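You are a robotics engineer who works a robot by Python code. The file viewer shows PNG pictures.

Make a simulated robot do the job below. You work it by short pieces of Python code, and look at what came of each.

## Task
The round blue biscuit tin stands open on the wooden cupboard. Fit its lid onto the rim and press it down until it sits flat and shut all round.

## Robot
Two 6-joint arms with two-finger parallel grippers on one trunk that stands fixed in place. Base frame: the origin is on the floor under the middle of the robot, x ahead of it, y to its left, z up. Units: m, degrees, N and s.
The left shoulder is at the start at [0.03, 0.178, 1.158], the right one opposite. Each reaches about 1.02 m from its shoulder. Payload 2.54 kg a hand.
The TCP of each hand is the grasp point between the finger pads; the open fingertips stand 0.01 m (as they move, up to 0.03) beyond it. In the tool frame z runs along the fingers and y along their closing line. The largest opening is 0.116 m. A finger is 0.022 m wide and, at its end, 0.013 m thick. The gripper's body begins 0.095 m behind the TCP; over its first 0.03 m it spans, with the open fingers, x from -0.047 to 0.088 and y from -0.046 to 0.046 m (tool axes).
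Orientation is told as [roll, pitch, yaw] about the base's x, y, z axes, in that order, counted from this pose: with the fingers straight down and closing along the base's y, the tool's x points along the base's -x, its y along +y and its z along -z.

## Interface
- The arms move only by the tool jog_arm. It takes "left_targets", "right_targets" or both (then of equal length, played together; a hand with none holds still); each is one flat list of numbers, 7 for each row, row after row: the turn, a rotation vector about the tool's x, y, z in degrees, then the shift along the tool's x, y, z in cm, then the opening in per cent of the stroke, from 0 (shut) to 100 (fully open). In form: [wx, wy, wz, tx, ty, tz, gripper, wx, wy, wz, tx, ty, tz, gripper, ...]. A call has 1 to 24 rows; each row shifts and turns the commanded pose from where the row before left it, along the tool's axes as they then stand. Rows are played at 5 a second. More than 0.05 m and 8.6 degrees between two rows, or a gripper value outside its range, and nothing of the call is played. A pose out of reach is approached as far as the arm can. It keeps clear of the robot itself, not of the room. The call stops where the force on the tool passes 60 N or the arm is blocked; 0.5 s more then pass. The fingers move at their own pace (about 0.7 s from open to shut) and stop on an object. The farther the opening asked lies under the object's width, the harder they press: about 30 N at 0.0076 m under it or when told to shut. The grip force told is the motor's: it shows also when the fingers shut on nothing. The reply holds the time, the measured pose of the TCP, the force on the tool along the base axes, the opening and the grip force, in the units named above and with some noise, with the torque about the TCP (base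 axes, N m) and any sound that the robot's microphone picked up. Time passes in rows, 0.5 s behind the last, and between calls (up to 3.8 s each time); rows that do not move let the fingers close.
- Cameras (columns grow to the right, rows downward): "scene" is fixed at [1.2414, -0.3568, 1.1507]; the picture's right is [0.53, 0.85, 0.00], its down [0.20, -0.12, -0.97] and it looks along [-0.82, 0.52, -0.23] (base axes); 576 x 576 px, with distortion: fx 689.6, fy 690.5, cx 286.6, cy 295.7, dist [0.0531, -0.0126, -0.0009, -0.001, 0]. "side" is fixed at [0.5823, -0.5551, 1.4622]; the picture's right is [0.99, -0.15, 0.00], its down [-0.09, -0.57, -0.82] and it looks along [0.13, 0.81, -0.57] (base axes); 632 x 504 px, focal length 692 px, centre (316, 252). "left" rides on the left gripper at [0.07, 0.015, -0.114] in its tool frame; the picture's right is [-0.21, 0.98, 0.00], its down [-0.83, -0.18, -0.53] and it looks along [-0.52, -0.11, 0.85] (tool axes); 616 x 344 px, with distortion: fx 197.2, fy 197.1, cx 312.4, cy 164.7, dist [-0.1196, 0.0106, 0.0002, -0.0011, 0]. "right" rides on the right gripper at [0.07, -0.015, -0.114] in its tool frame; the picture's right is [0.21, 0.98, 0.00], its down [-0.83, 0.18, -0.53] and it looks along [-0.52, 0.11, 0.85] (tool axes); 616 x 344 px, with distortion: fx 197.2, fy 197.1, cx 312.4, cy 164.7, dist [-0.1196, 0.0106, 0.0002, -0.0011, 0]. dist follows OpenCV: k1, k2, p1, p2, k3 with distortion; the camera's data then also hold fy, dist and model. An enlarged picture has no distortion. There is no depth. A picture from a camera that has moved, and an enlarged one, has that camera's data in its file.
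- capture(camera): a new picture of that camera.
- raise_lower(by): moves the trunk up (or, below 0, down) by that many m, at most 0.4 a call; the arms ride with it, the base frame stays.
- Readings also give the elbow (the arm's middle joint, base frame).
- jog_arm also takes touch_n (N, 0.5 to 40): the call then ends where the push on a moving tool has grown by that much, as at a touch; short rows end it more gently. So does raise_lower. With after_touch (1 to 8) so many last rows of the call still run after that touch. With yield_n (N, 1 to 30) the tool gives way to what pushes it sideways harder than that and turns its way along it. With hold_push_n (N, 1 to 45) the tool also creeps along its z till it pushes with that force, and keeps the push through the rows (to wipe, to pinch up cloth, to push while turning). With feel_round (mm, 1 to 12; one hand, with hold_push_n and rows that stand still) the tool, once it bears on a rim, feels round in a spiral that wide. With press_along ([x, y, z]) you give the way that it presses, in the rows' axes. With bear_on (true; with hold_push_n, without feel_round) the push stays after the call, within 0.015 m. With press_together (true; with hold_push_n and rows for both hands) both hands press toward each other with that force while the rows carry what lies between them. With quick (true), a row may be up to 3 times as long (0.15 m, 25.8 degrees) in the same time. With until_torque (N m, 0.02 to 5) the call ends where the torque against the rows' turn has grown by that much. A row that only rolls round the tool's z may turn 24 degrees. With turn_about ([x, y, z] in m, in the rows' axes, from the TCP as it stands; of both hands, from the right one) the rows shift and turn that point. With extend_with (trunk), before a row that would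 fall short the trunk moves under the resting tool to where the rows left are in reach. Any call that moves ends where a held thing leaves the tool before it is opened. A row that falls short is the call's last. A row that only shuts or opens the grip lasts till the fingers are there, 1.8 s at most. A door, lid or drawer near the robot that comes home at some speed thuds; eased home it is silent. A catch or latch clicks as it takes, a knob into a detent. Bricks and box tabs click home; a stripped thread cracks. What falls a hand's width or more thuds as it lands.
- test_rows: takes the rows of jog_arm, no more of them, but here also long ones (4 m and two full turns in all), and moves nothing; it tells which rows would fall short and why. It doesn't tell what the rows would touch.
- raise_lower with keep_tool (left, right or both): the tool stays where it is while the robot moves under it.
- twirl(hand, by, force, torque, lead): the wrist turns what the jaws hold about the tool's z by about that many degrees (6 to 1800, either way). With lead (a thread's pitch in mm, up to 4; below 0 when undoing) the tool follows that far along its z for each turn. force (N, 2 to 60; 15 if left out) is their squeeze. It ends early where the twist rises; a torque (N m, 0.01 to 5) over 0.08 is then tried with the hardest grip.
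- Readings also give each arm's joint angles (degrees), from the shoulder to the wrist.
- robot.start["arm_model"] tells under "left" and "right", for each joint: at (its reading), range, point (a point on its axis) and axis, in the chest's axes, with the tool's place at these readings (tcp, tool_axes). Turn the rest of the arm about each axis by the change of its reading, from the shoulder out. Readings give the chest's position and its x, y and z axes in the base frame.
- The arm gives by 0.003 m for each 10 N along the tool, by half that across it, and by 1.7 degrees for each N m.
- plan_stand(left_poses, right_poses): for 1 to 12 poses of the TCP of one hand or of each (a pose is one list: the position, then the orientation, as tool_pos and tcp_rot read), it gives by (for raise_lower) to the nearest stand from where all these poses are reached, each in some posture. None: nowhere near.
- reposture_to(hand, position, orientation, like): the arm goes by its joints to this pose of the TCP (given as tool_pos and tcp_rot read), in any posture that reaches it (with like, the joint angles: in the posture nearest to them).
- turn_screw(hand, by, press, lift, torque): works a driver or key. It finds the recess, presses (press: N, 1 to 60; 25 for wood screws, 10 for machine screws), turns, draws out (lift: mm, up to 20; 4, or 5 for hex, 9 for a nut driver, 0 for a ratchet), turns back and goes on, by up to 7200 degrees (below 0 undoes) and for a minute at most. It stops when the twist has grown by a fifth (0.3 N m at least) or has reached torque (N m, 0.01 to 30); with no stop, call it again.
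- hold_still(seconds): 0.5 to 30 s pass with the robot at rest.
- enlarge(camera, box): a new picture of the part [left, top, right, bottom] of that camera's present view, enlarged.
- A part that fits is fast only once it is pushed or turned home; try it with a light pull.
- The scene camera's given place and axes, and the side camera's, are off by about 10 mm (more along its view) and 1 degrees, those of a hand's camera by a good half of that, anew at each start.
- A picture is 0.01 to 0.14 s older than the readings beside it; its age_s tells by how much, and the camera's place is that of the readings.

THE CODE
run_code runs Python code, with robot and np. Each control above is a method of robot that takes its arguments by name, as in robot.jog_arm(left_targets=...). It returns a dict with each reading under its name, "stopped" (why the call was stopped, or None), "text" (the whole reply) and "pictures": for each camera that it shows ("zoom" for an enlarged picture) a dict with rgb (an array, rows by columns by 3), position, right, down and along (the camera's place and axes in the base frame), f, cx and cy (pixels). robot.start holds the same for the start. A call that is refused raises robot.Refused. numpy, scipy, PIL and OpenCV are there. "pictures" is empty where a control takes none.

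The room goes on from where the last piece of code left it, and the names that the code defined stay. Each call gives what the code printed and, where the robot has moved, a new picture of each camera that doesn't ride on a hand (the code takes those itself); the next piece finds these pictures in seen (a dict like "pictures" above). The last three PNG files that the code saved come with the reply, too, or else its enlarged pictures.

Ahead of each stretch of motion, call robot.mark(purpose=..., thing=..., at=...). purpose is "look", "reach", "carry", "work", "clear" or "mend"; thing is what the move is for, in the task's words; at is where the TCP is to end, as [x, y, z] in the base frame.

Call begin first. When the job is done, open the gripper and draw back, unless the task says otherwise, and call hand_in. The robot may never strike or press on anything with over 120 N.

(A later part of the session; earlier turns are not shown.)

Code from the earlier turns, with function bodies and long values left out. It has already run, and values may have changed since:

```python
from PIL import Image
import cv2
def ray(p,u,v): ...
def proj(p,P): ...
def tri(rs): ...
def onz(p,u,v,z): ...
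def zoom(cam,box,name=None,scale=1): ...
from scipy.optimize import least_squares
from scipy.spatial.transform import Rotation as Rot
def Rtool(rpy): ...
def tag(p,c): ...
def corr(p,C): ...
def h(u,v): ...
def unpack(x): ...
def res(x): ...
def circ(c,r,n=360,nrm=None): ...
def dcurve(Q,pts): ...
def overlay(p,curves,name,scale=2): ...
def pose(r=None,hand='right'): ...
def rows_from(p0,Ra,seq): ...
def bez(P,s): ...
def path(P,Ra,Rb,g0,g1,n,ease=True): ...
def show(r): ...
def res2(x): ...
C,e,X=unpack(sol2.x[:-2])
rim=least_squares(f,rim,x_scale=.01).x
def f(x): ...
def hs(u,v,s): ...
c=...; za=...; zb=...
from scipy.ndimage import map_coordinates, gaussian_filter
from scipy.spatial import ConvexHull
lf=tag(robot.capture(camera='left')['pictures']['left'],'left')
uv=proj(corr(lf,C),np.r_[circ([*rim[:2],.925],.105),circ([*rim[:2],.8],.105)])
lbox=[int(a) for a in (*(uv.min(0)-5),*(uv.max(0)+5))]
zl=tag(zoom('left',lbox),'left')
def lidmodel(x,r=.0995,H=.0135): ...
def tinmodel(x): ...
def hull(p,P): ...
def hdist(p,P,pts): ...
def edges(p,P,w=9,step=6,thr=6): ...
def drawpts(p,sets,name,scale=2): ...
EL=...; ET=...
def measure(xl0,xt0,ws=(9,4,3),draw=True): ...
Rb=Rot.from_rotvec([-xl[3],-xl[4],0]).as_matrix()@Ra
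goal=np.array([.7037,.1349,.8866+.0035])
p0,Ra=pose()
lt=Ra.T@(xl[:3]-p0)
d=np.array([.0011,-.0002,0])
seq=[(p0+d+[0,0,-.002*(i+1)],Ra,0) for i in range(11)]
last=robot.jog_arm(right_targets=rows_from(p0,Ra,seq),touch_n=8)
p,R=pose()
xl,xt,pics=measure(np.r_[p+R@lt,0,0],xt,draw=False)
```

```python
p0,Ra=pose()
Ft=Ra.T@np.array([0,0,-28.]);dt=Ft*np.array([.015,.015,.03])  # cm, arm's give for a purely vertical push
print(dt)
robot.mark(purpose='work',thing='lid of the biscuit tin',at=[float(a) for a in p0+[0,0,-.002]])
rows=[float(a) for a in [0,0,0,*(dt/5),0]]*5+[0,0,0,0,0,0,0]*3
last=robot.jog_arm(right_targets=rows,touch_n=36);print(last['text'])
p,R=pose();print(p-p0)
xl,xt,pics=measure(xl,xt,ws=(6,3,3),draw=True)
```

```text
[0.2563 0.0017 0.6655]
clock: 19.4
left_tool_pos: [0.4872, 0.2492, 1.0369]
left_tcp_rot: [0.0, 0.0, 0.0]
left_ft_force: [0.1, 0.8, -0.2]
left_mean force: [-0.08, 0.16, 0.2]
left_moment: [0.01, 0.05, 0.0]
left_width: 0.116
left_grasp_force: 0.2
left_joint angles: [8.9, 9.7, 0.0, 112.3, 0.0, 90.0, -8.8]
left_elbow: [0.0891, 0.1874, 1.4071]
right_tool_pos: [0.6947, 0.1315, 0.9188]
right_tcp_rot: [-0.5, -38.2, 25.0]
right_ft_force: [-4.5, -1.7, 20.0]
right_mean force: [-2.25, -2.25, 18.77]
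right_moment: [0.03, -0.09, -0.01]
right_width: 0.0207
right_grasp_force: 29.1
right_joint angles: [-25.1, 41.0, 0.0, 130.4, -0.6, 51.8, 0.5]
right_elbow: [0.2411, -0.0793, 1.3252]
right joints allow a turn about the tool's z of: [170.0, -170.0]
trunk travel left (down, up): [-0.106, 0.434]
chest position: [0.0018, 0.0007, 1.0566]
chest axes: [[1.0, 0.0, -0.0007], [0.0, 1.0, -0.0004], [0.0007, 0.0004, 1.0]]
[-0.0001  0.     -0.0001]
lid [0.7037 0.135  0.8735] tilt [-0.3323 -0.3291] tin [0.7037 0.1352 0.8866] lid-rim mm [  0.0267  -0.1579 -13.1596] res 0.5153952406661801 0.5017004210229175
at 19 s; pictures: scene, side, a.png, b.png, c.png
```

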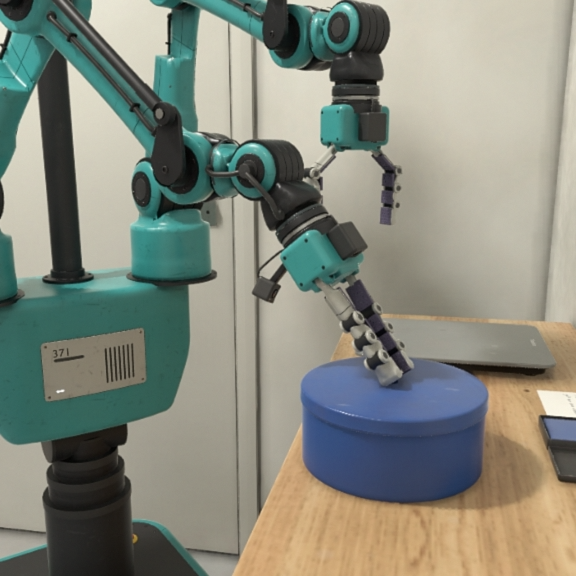

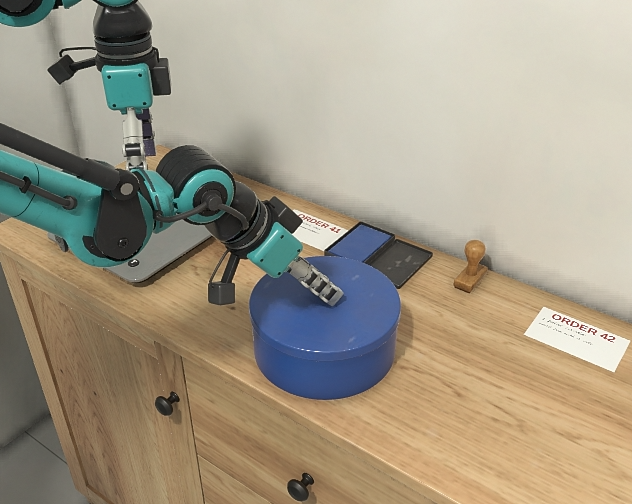

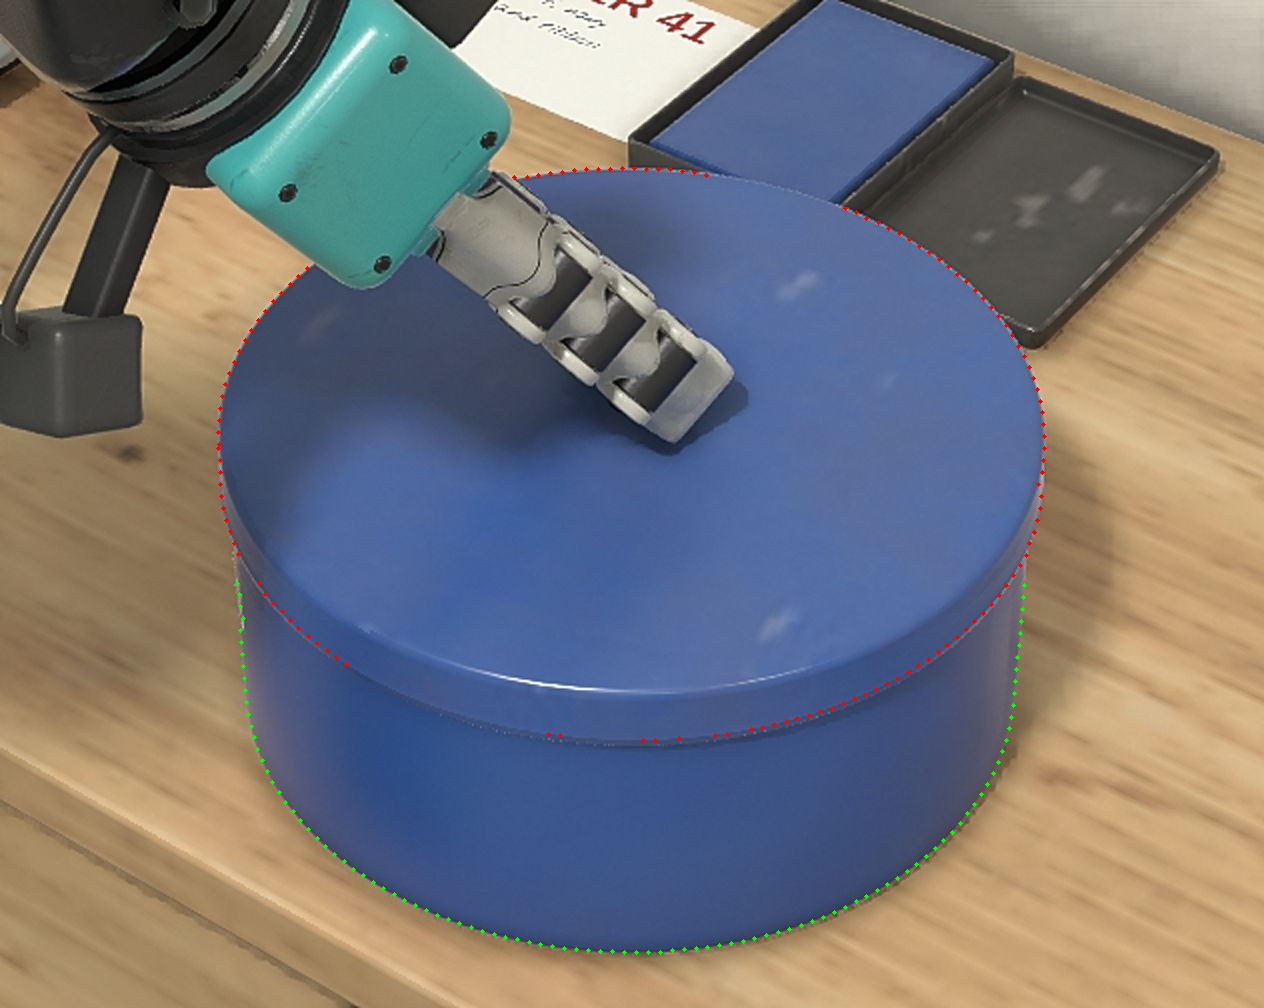

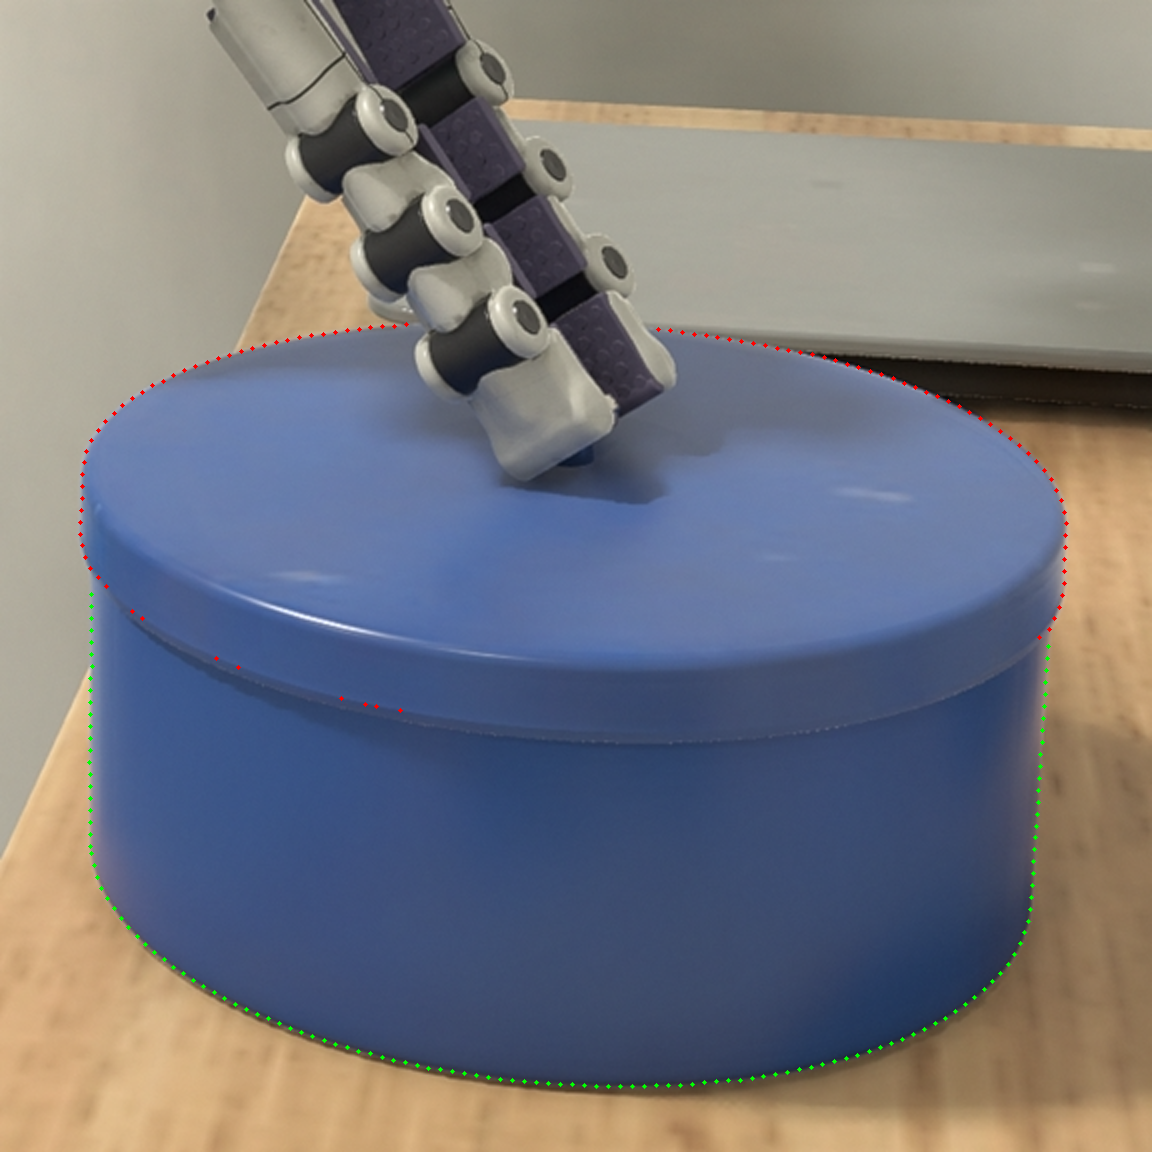

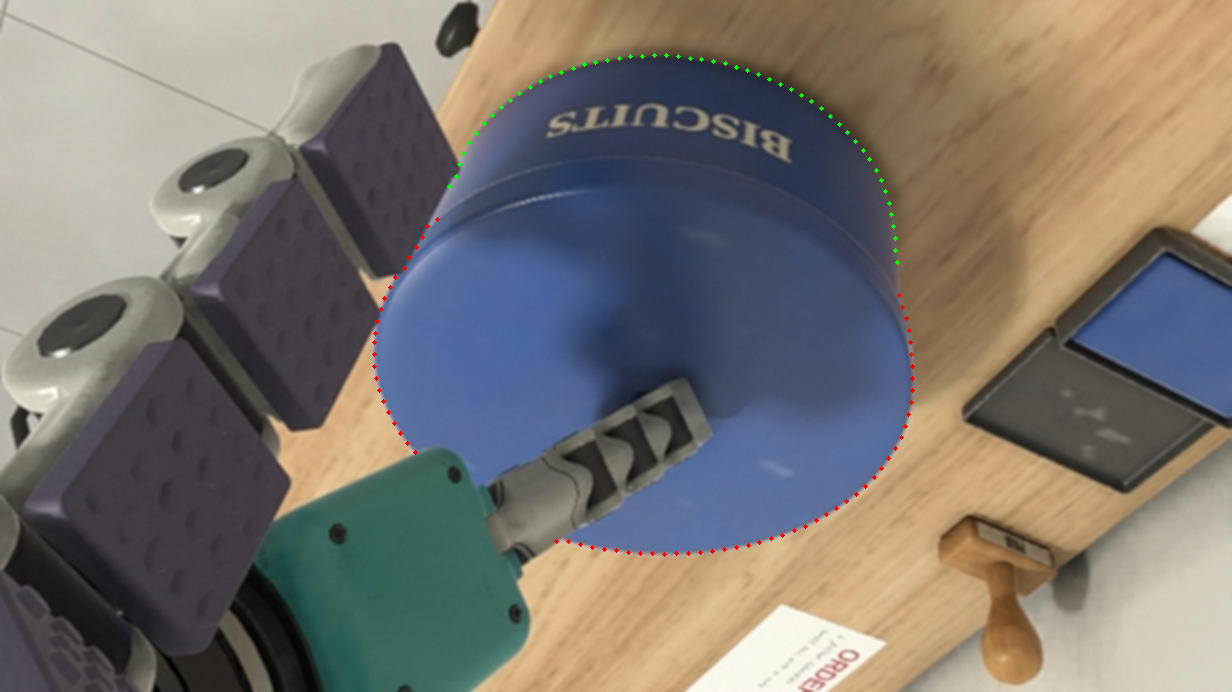

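```python
pics20=pics
p1_,Ra=pose()
dt2=(Ra.T@np.array([-2.,-2.,-20.]))*np.array([.015,.015,.03])
rows=[float(a) for a in [0,0,0,*(dt2/3),0]]*3+[0,0,0,0,0,0,0]*3
last=robot.jog_arm(right_targets=rows,touch_n=24);print(last['text'][last['text'].find('right_tool_pos'):])
p,R=pose();print(p-p0)
xl,xt,pics=measure(xl,xt,ws=(6,3,3),draw=False)
for a,b,box in ((pics20[1],pics[1],(100,270,500,390)),(pics20[0],pics[0],(150,290,480,390))):
    ga,gb=[cv2.cvtColor(q['rgb'],cv2.COLOR_RGB2GRAY)[box[1]:box[3],box[0]:box[2]].astype(np.float32) for q in (a,b)]
    print(cv2.findTransformECC(ga,gb,np.eye(2,3,dtype=np.float32),cv2.MOTION_TRANSLATION)[1][:,2])
for q,nm in zip(pics,'abc'): overlay(q,[circ([*xt[:2],.8733],.0995,90),circ([*xt[:2],.8733+.0155],.0990,90)],nm+'.png')
```

```text
right_tool_pos: [0.6947, 0.1315, 0.9184]
right_tcp_rot: [-0.4, -38.5, 25.0]
right_ft_force: [-6.2, -2.9, 32.5]
right_mean force: [-5.3, -2.24, 32.49]
right_moment: [0.13, -0.18, 0.07]
right_width: 0.0207
right_grasp_force: 29.2
right_joint angles: [-25.0, 41.2, 0.0, 130.6, -0.5, 51.5, 0.3]
right_elbow: [0.2417, -0.0815, 1.3255]
right joints allow a turn about the tool's z of: [170.0, -170.0]
trunk travel left (down, up): [-0.106, 0.434]
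chest position: [-0.0013, 0.0011, 1.0572]
chest axes: [[1.0, 0.0, 0.0007], [0.0, 1.0, -0.0001], [-0.0007, 0.0001, 1.0]]
[-0.0001  0.     -0.0005]
lid [0.7038 0.135  0.8735] tilt [-0.331  -0.3422] tin [0.7038 0.1352 0.8866] lid-rim mm [ -0.0245  -0.2053 -13.1399] res 0.5062816689620036 0.5017911558685455
[0.1079 0.0762]
[ 0.1099 -0.0073]
at 21 s; pictures: scene, side, a.png, b.png, c.png
```

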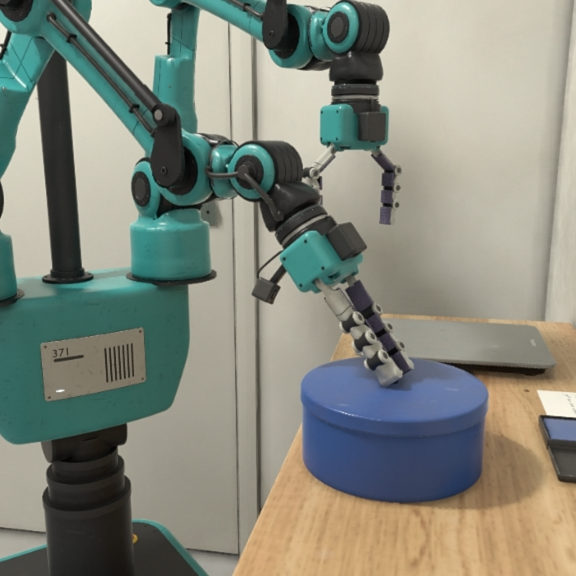

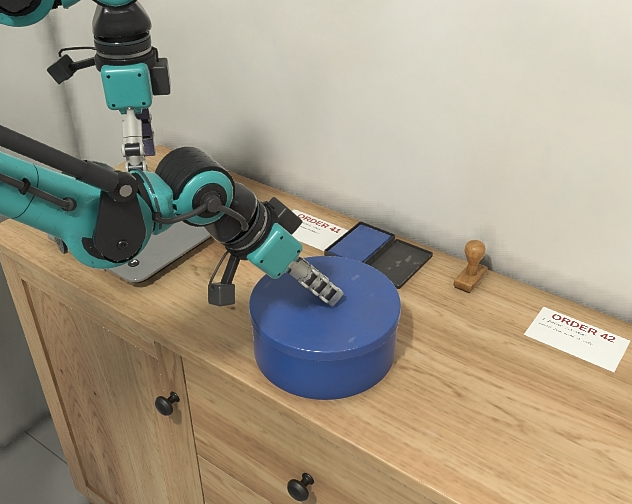

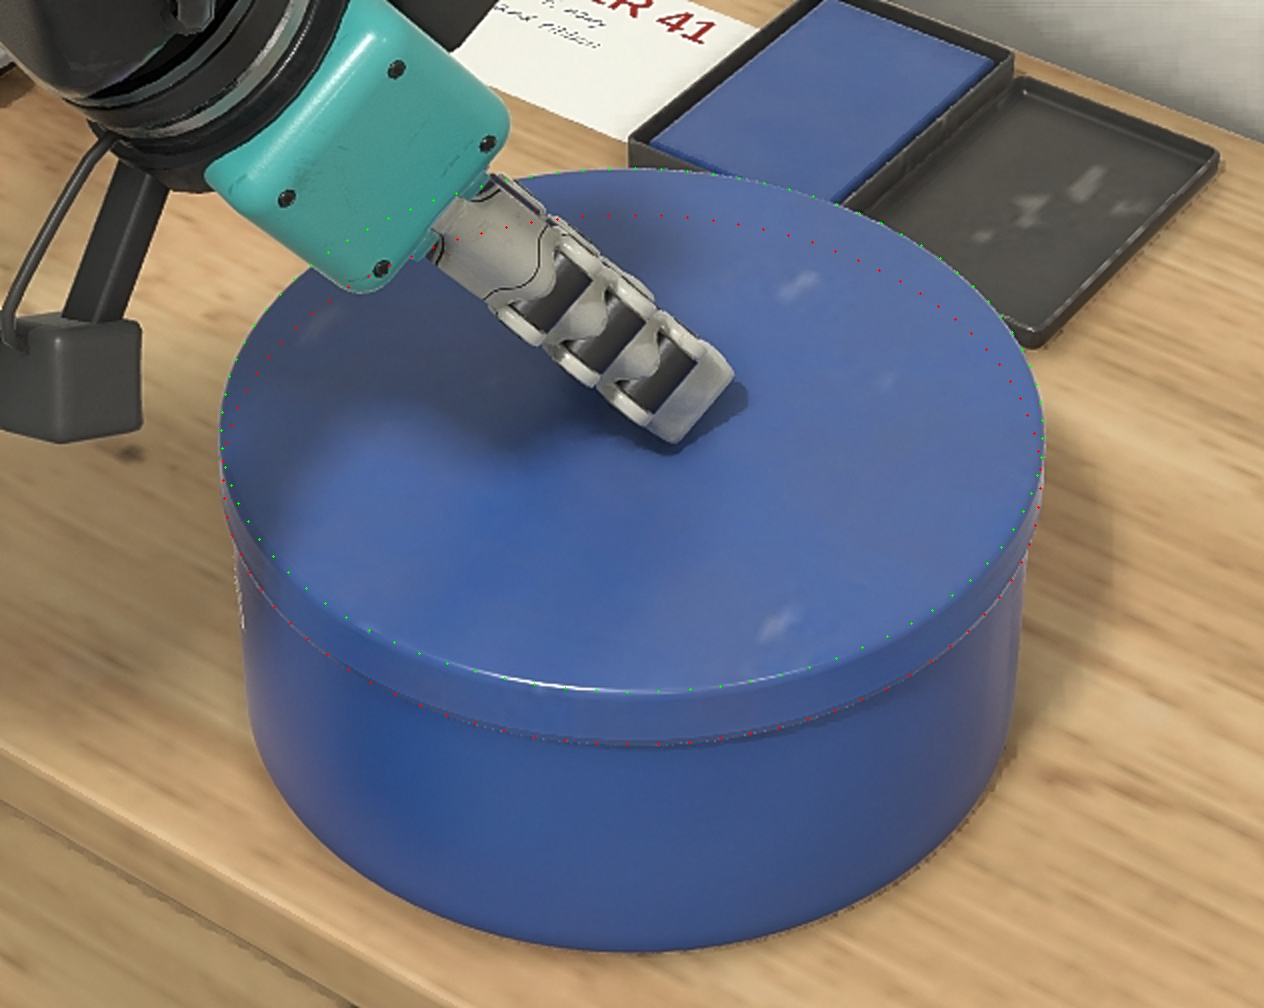

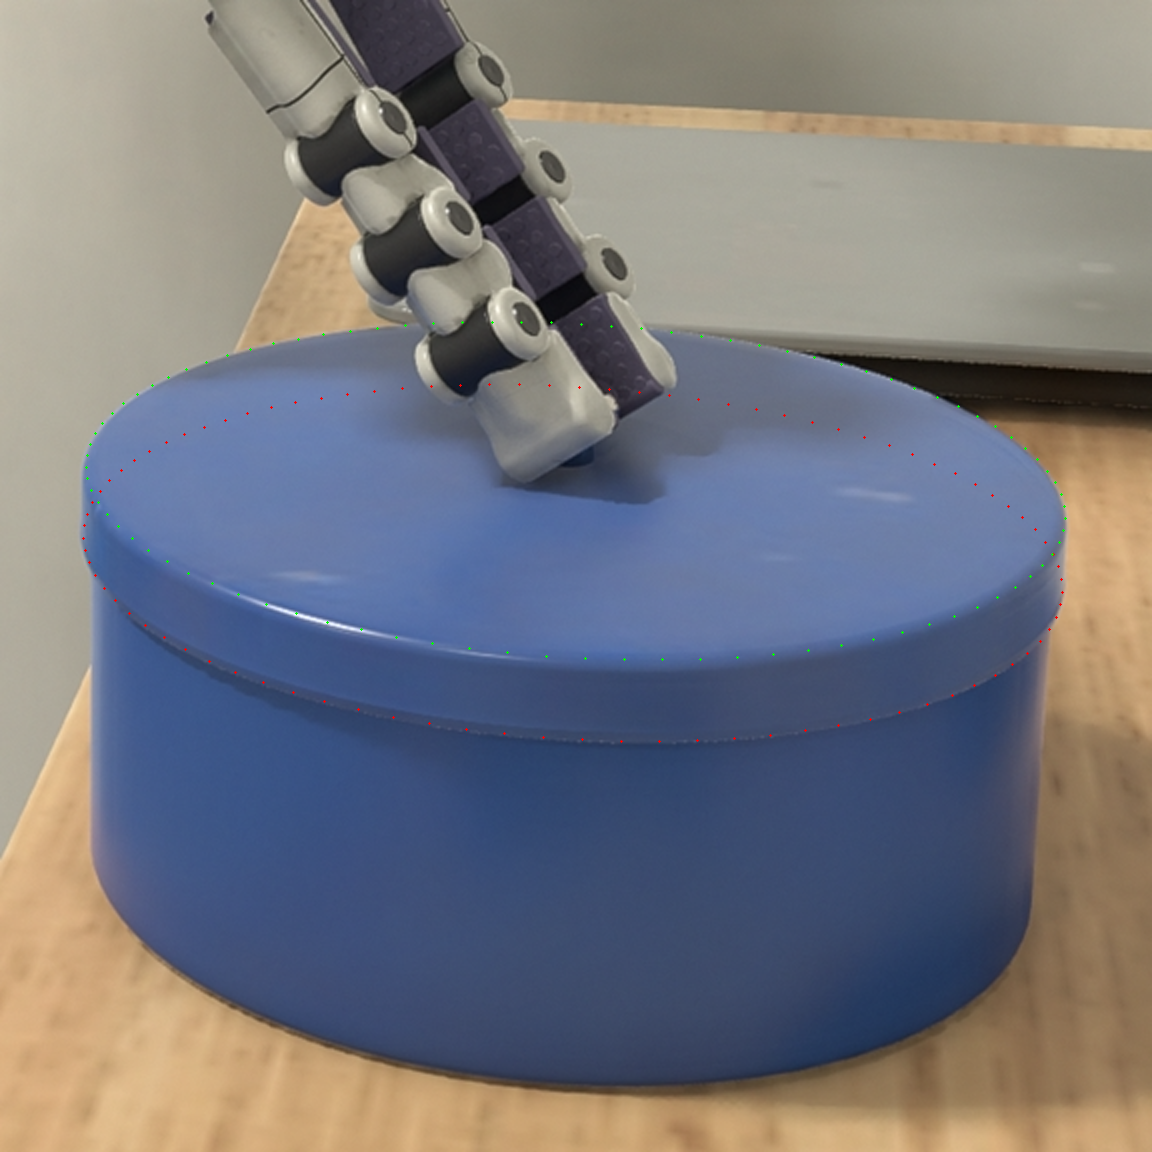

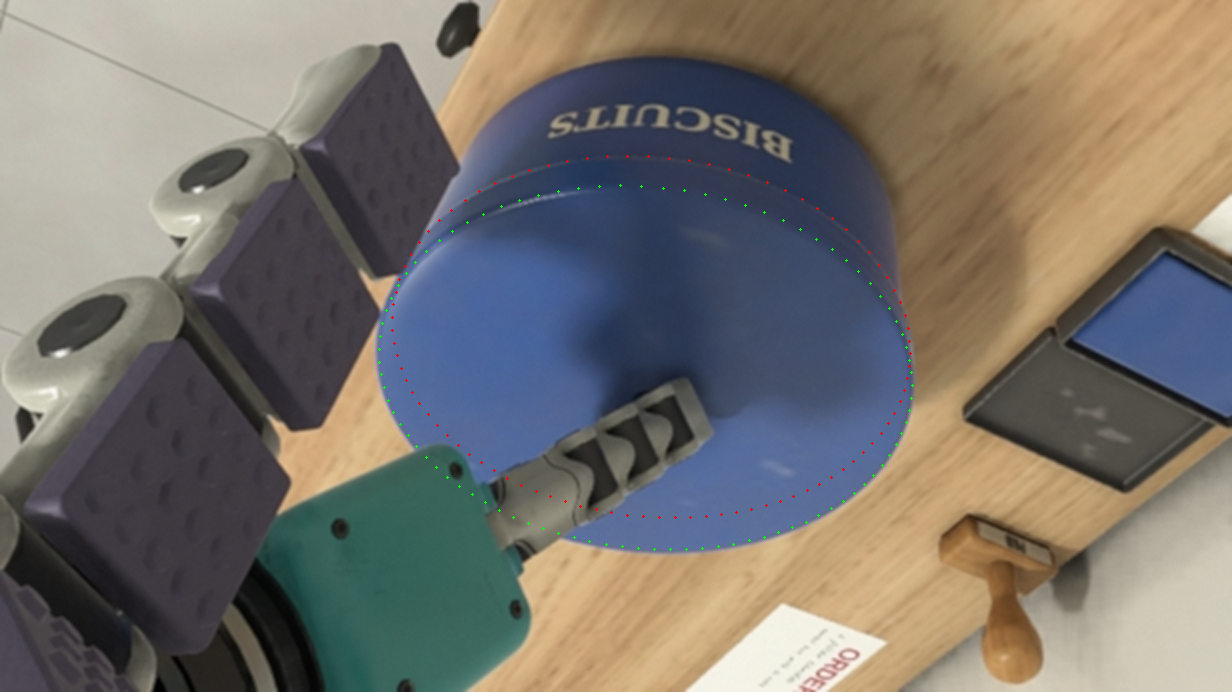

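```python
pics32=pics
p1_,Ra=pose()
up=Ra.T@np.array([0,0,.35])
back=-(dt+dt2)
robot.mark(purpose='work',thing='lid of the biscuit tin',at=[float(a) for a in p1_+[0,0,.003]])
rows=[float(a) for a in [0,0,0,*(back/3),0]]*3+[float(a) for a in [0,0,0,*(up/2),0]]*2
last=robot.jog_arm(right_targets=rows);print(last['text'][last['text'].find('right_tool_pos'):])
p,R=pose();print(p-p0)
xl2,xt2,pics=measure(xl+[0,0,.003,0,0],xt,ws=(9,3,3),draw=False)
def shift(a,b,box):
    ga,gb=[cv2.GaussianBlur(cv2.cvtColor(q['rgb'],cv2.COLOR_RGB2GRAY).astype(np.float32),(0,0),1) for q in (a,b)]
    T=ga[box[1]:box[3],box[0]:box[2]];m=14
    M=cv2.matchTemplate(gb[box[1]-m:box[3]+m,box[0]-m:box[2]+m],T,cv2.TM_CCOEFF_NORMED)
    return np.array(cv2.minMaxLoc(M)[3])-m
print('lid',shift(pics32[1],pics[1],(100,290,500,380)),'tin base',shift(pics32[1],pics[1],(60,470,500,555)))
```

```text
right_tool_pos: [0.6961, 0.132, 0.9235]
right_tcp_rot: [-0.6, -37.7, 25.0]
right_ft_force: [0.3, 1.2, -0.7]
right_moment: [0.02, -0.03, -0.01]
right_width: 0.0207
right_grasp_force: 29.2
right_joint angles: [-25.2, 40.3, 0.0, 129.5, -0.7, 52.2, 0.5]
right_elbow: [0.2391, -0.0821, 1.3281]
right joints allow a turn about the tool's z of: [170.0, -170.0]
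trunk travel left (down, up): [-0.106, 0.434]
chest position: [0.0036, 0.0015, 1.056]
chest axes: [[1.0, 0.0, -0.0031], [0.0, 1.0, -0.001], [0.0031, 0.001, 1.0]]
heard: pop
[0.0013 0.0005 0.0046]
lid [0.7044 0.1363 0.8765] tilt [-0.3167  0.0002] tin [0.7038 0.1356 0.8866] lid-rim mm [  0.5513   0.6493 -10.1539] res 0.41266974146040525 0.4897980622958471
lid [ 3 -9] tin base [1 0]
at 22 s; pictures: scene, side, a.png, b.png, c.png
```

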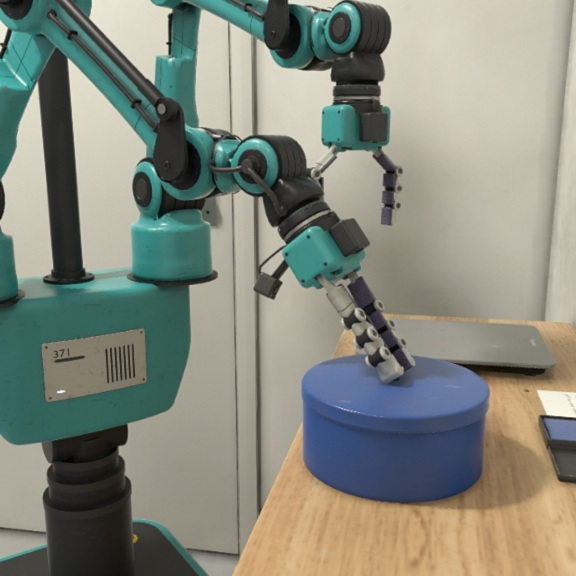

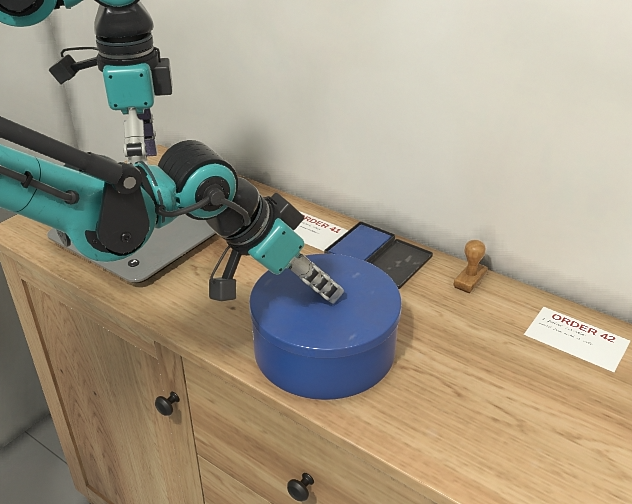

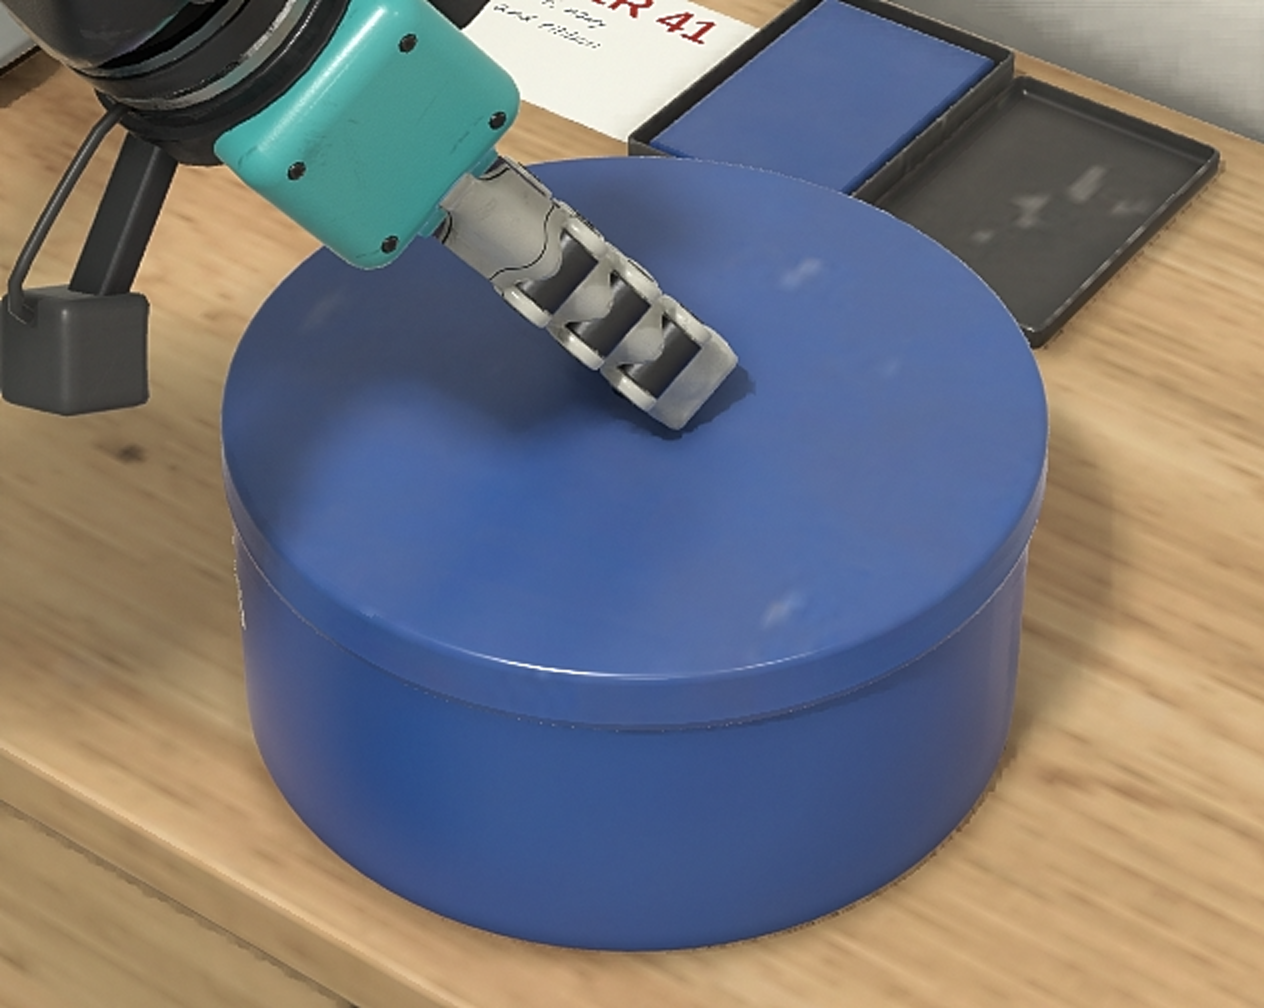

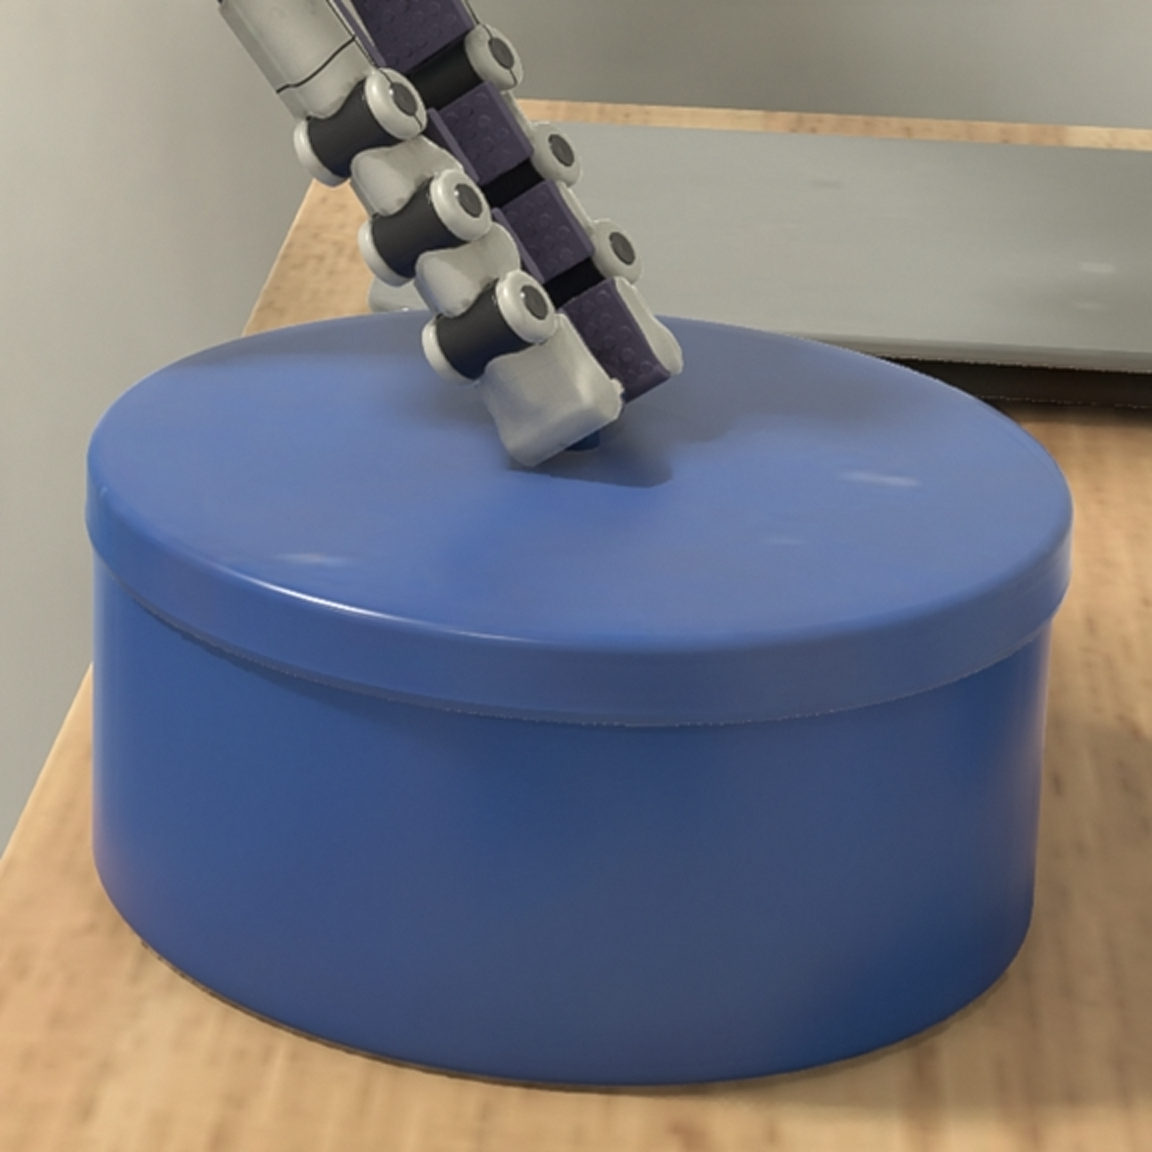

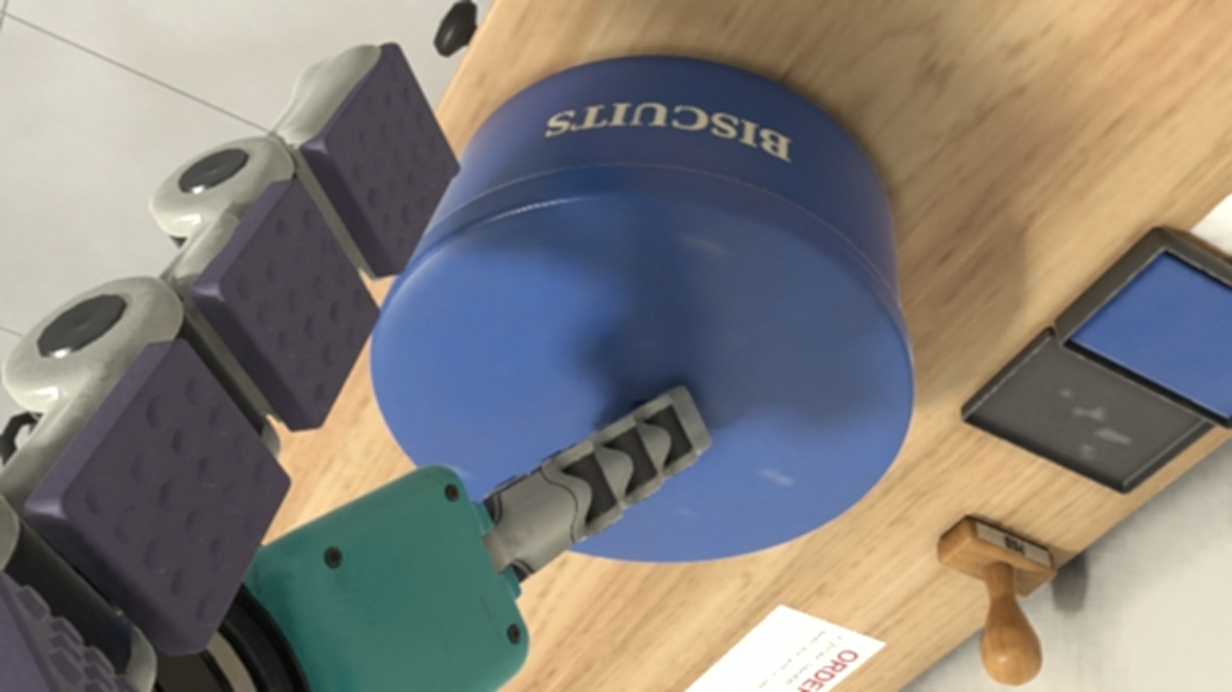

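```python
p1_,Ra=pose();xt=xt2
d=np.array([-.0005,-.0006,.019])
robot.mark(purpose='mend',thing='lid of the biscuit tin',at=[float(a) for a in p1_+d])
rows=rows_from(p1_,Ra,path([p1_,p1_+d],Ra,Ra,0,0,4))+[0.]*7*3
last=robot.jog_arm(right_targets=rows);print(last['text'][last['text'].find('right_tool_pos'):])
xl,xt,pics=measure(xl2+[*d,0,0],xt,draw=True)
```

```text
right_tool_pos: [0.6957, 0.1316, 0.942]
right_tcp_rot: [-0.6, -37.7, 25.0]
right_ft_force: [0.7, 0.5, -1.4]
right_mean force: [-0.05, -0.01, -1.04]
right_moment: [-0.02, -0.01, 0.0]
right_width: 0.0207
right_grasp_force: 28.7
right_joint angles: [-25.2, 38.4, 0.0, 127.1, -0.8, 52.1, 0.6]
right_elbow: [0.2276, -0.0847, 1.3333]
right joints allow a turn about the tool's z of: [170.0, -170.0]
trunk travel left (down, up): [-0.106, 0.434]
chest position: [0.0034, 0.0014, 1.056]
chest axes: [[1.0, 0.0, -0.003], [0.0, 1.0, -0.001], [0.003, 0.001, 1.0]]
lid [0.7035 0.1363 0.8949] tilt [-0.0401  0.0894] tin [0.7038 0.1356 0.8866] lid-rim mm [-0.3172  0.7022  8.2531] res 0.2522200554851395 0.49538112989286276
at 24 s; pictures: scene, side, a.png, b.png, c.png
```

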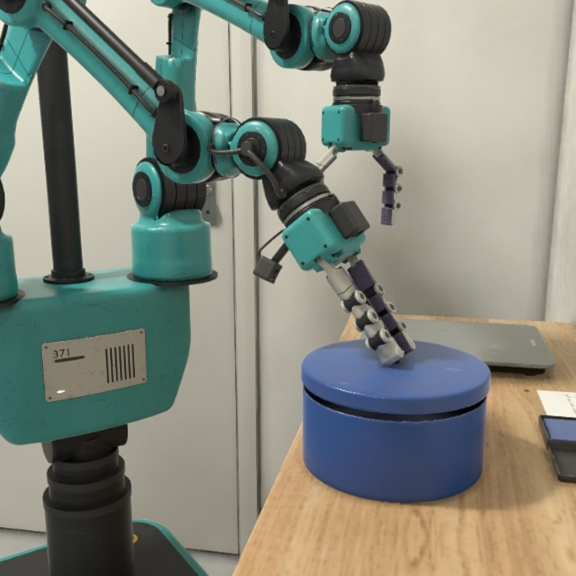

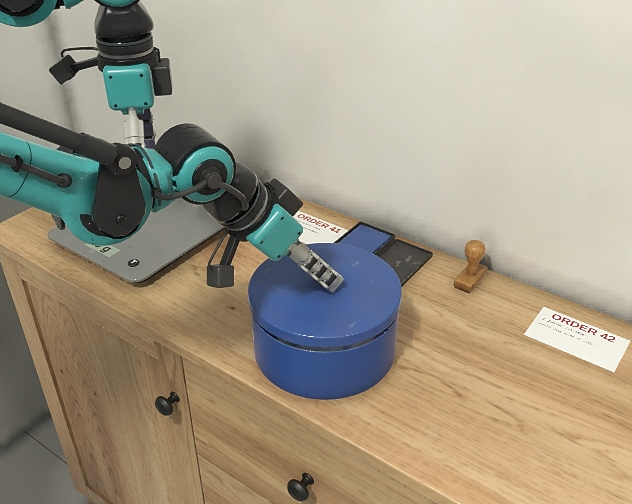

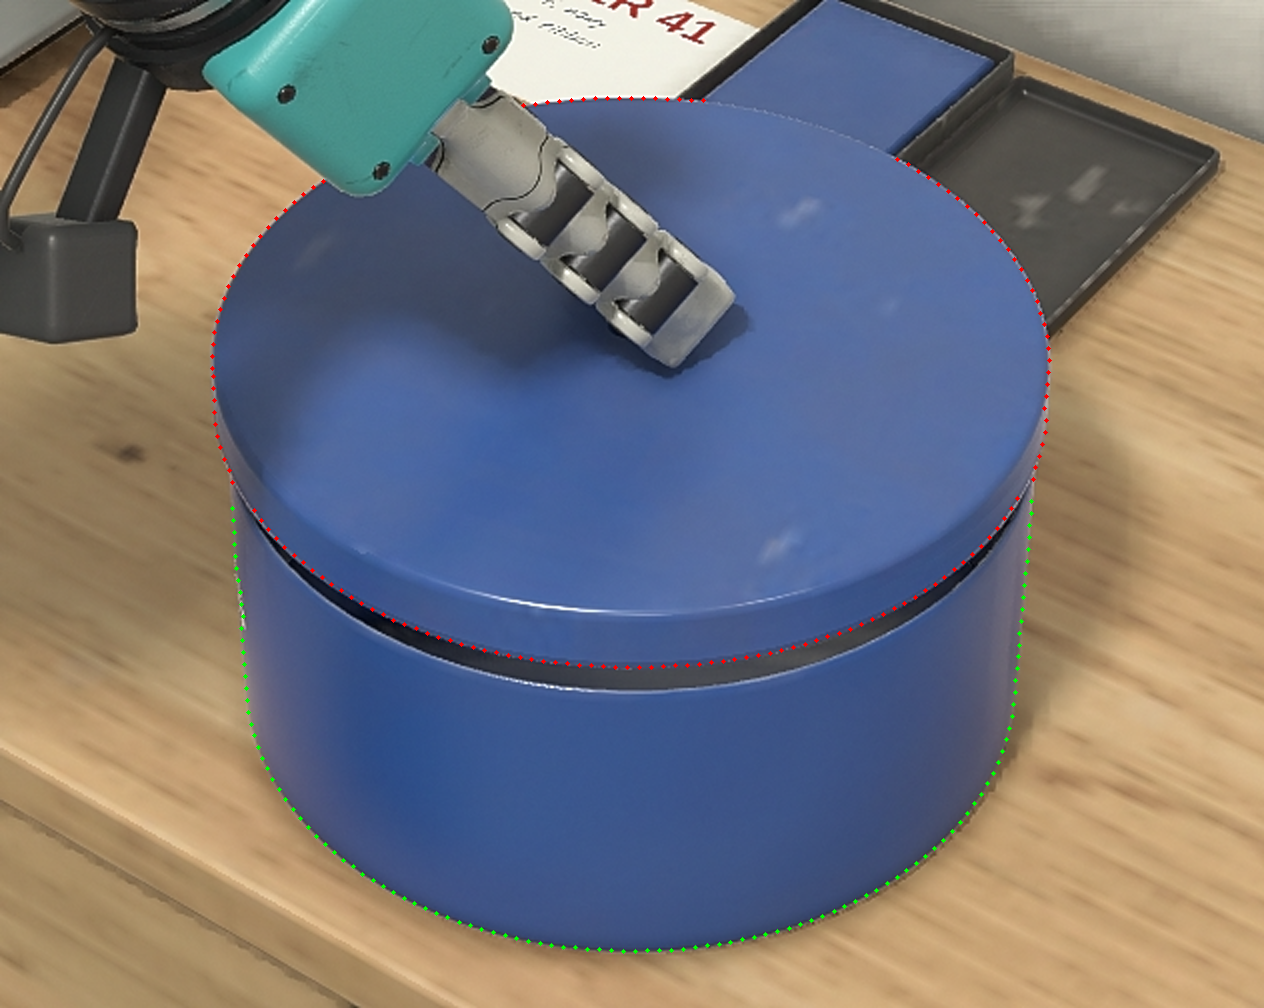

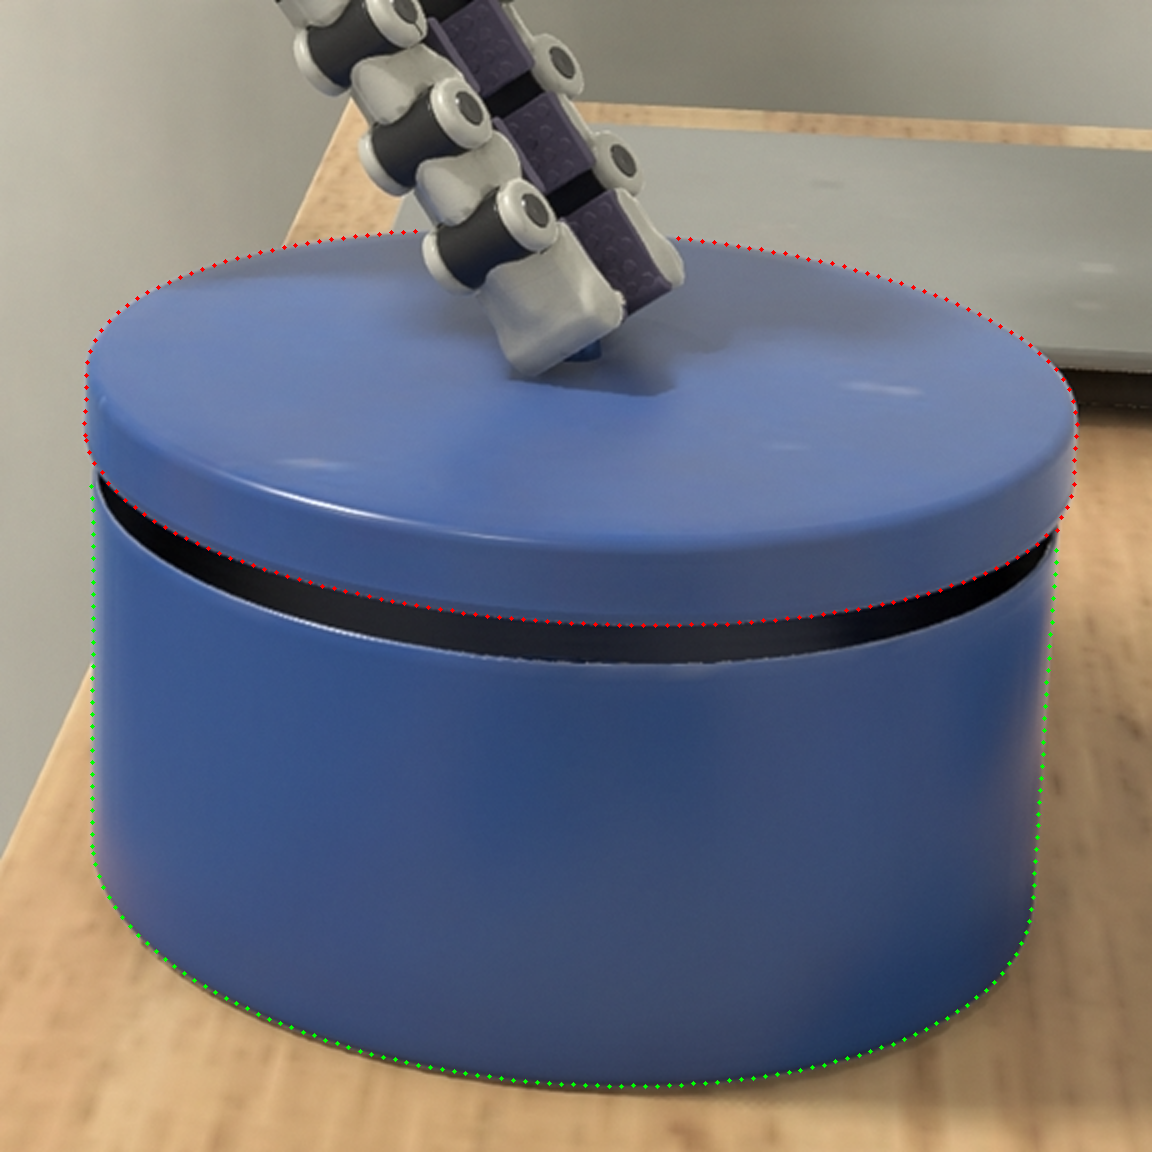

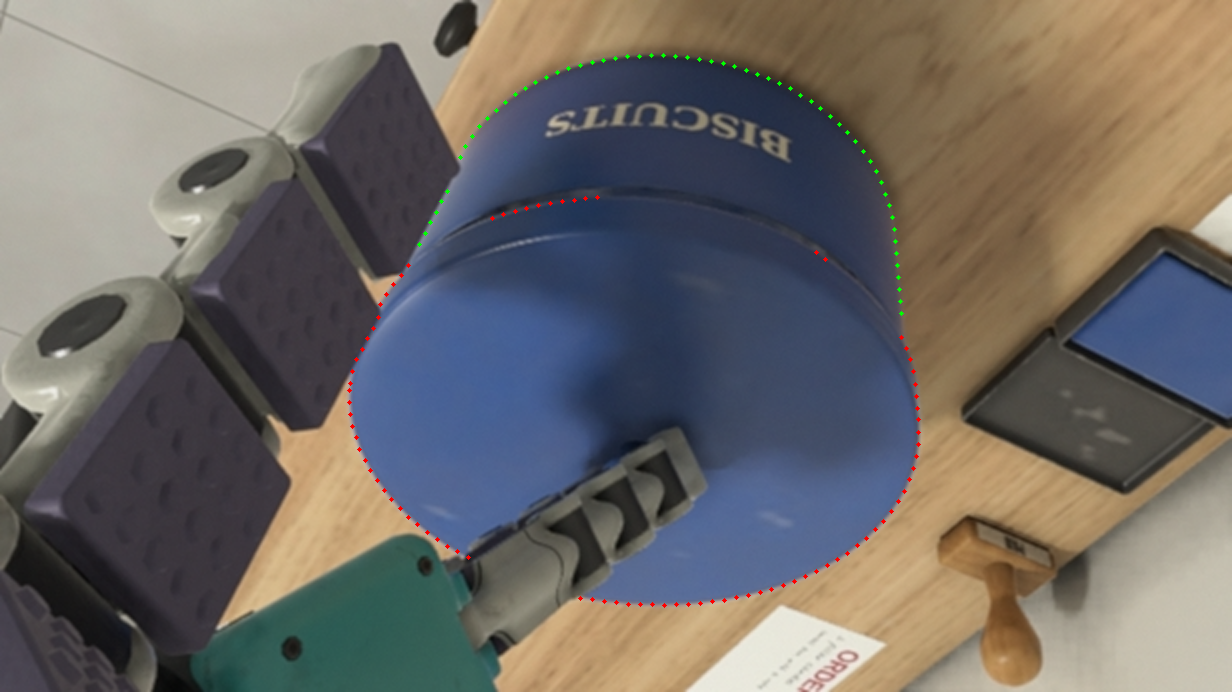

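```python
p0,Ra=pose()
d=np.array([.0002,-.0006,0])
zs=[.003,.007,.010,.013,.016,.018,.020,.022,.024,.026,.028]
robot.mark(purpose='work',thing='lid of the biscuit tin',at=[float(a) for a in p0+d+[0,0,-.0225]])
last=robot.jog_arm(right_targets=rows_from(p0,Ra,[(p0+d+[0,0,-z],Ra,0) for z in zs]),touch_n=8)
def tail(): 
    print('\n'.join(l for l in last['text'].split('\n') if l.startswith(('right_tool','right_tcp','right_ft','right_mean','right_mom','right_width','heard','stopped'))))
tail()
p,R=pose();print(p-p0)
if p[2]-p0[2]<-.020:
    dp=(R.T@np.array([-5.,-3.,-47.]))*np.array([.015,.015,.03])
    last=robot.jog_arm(right_targets=[float(a) for a in [0,0,0,*(dp/6),0]]*6+[0.]*7*4,touch_n=38);tail()
xl,xt,pics=measure([*xt[:2],.8734,0,0],xt,ws=(6,3,3),draw=False)
print('lid',shift(pics32[1],pics[1],(100,290,500,380)),'tin base',shift(pics32[1],pics[1],(60,470,500,555)))
```

```text
right_tool_pos: [0.6948, 0.1304, 0.9191]
right_tcp_rot: [-0.5, -37.8, 25.0]
right_ft_force: [-2.2, -0.7, 0.1]
right_moment: [0.1, -0.04, 0.02]
right_width: 0.0207
heard: snap
stopped in row 11 (right hand): the force on the tool changed by as much as was asked; the commanded pose now lies on the row's line, as far along as the tool got
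[-0.0009 -0.0012 -0.0229]
right_tool_pos: [0.6946, 0.1303, 0.9189]
right_tcp_rot: [-0.4, -38.5, 25.0]
right_ft_force: [-1.8, -0.3, 31.8]
right_mean force: [-1.48, -0.5, 31.69]
right_moment: [0.13, -0.2, 0.0]
right_width: 0.0207
lid [0.7035 0.1349 0.8732] tilt [-0.2999 -0.2203] tin [0.7036 0.1349 0.8866] lid-rim mm [ -0.1054   0.049  -13.4081] res 0.48360171350151404 0.49979482543714937
lid [-1  0] tin base [-1  0]
at 29 s; pictures: scene, side, a.png, b.png, c.png
```

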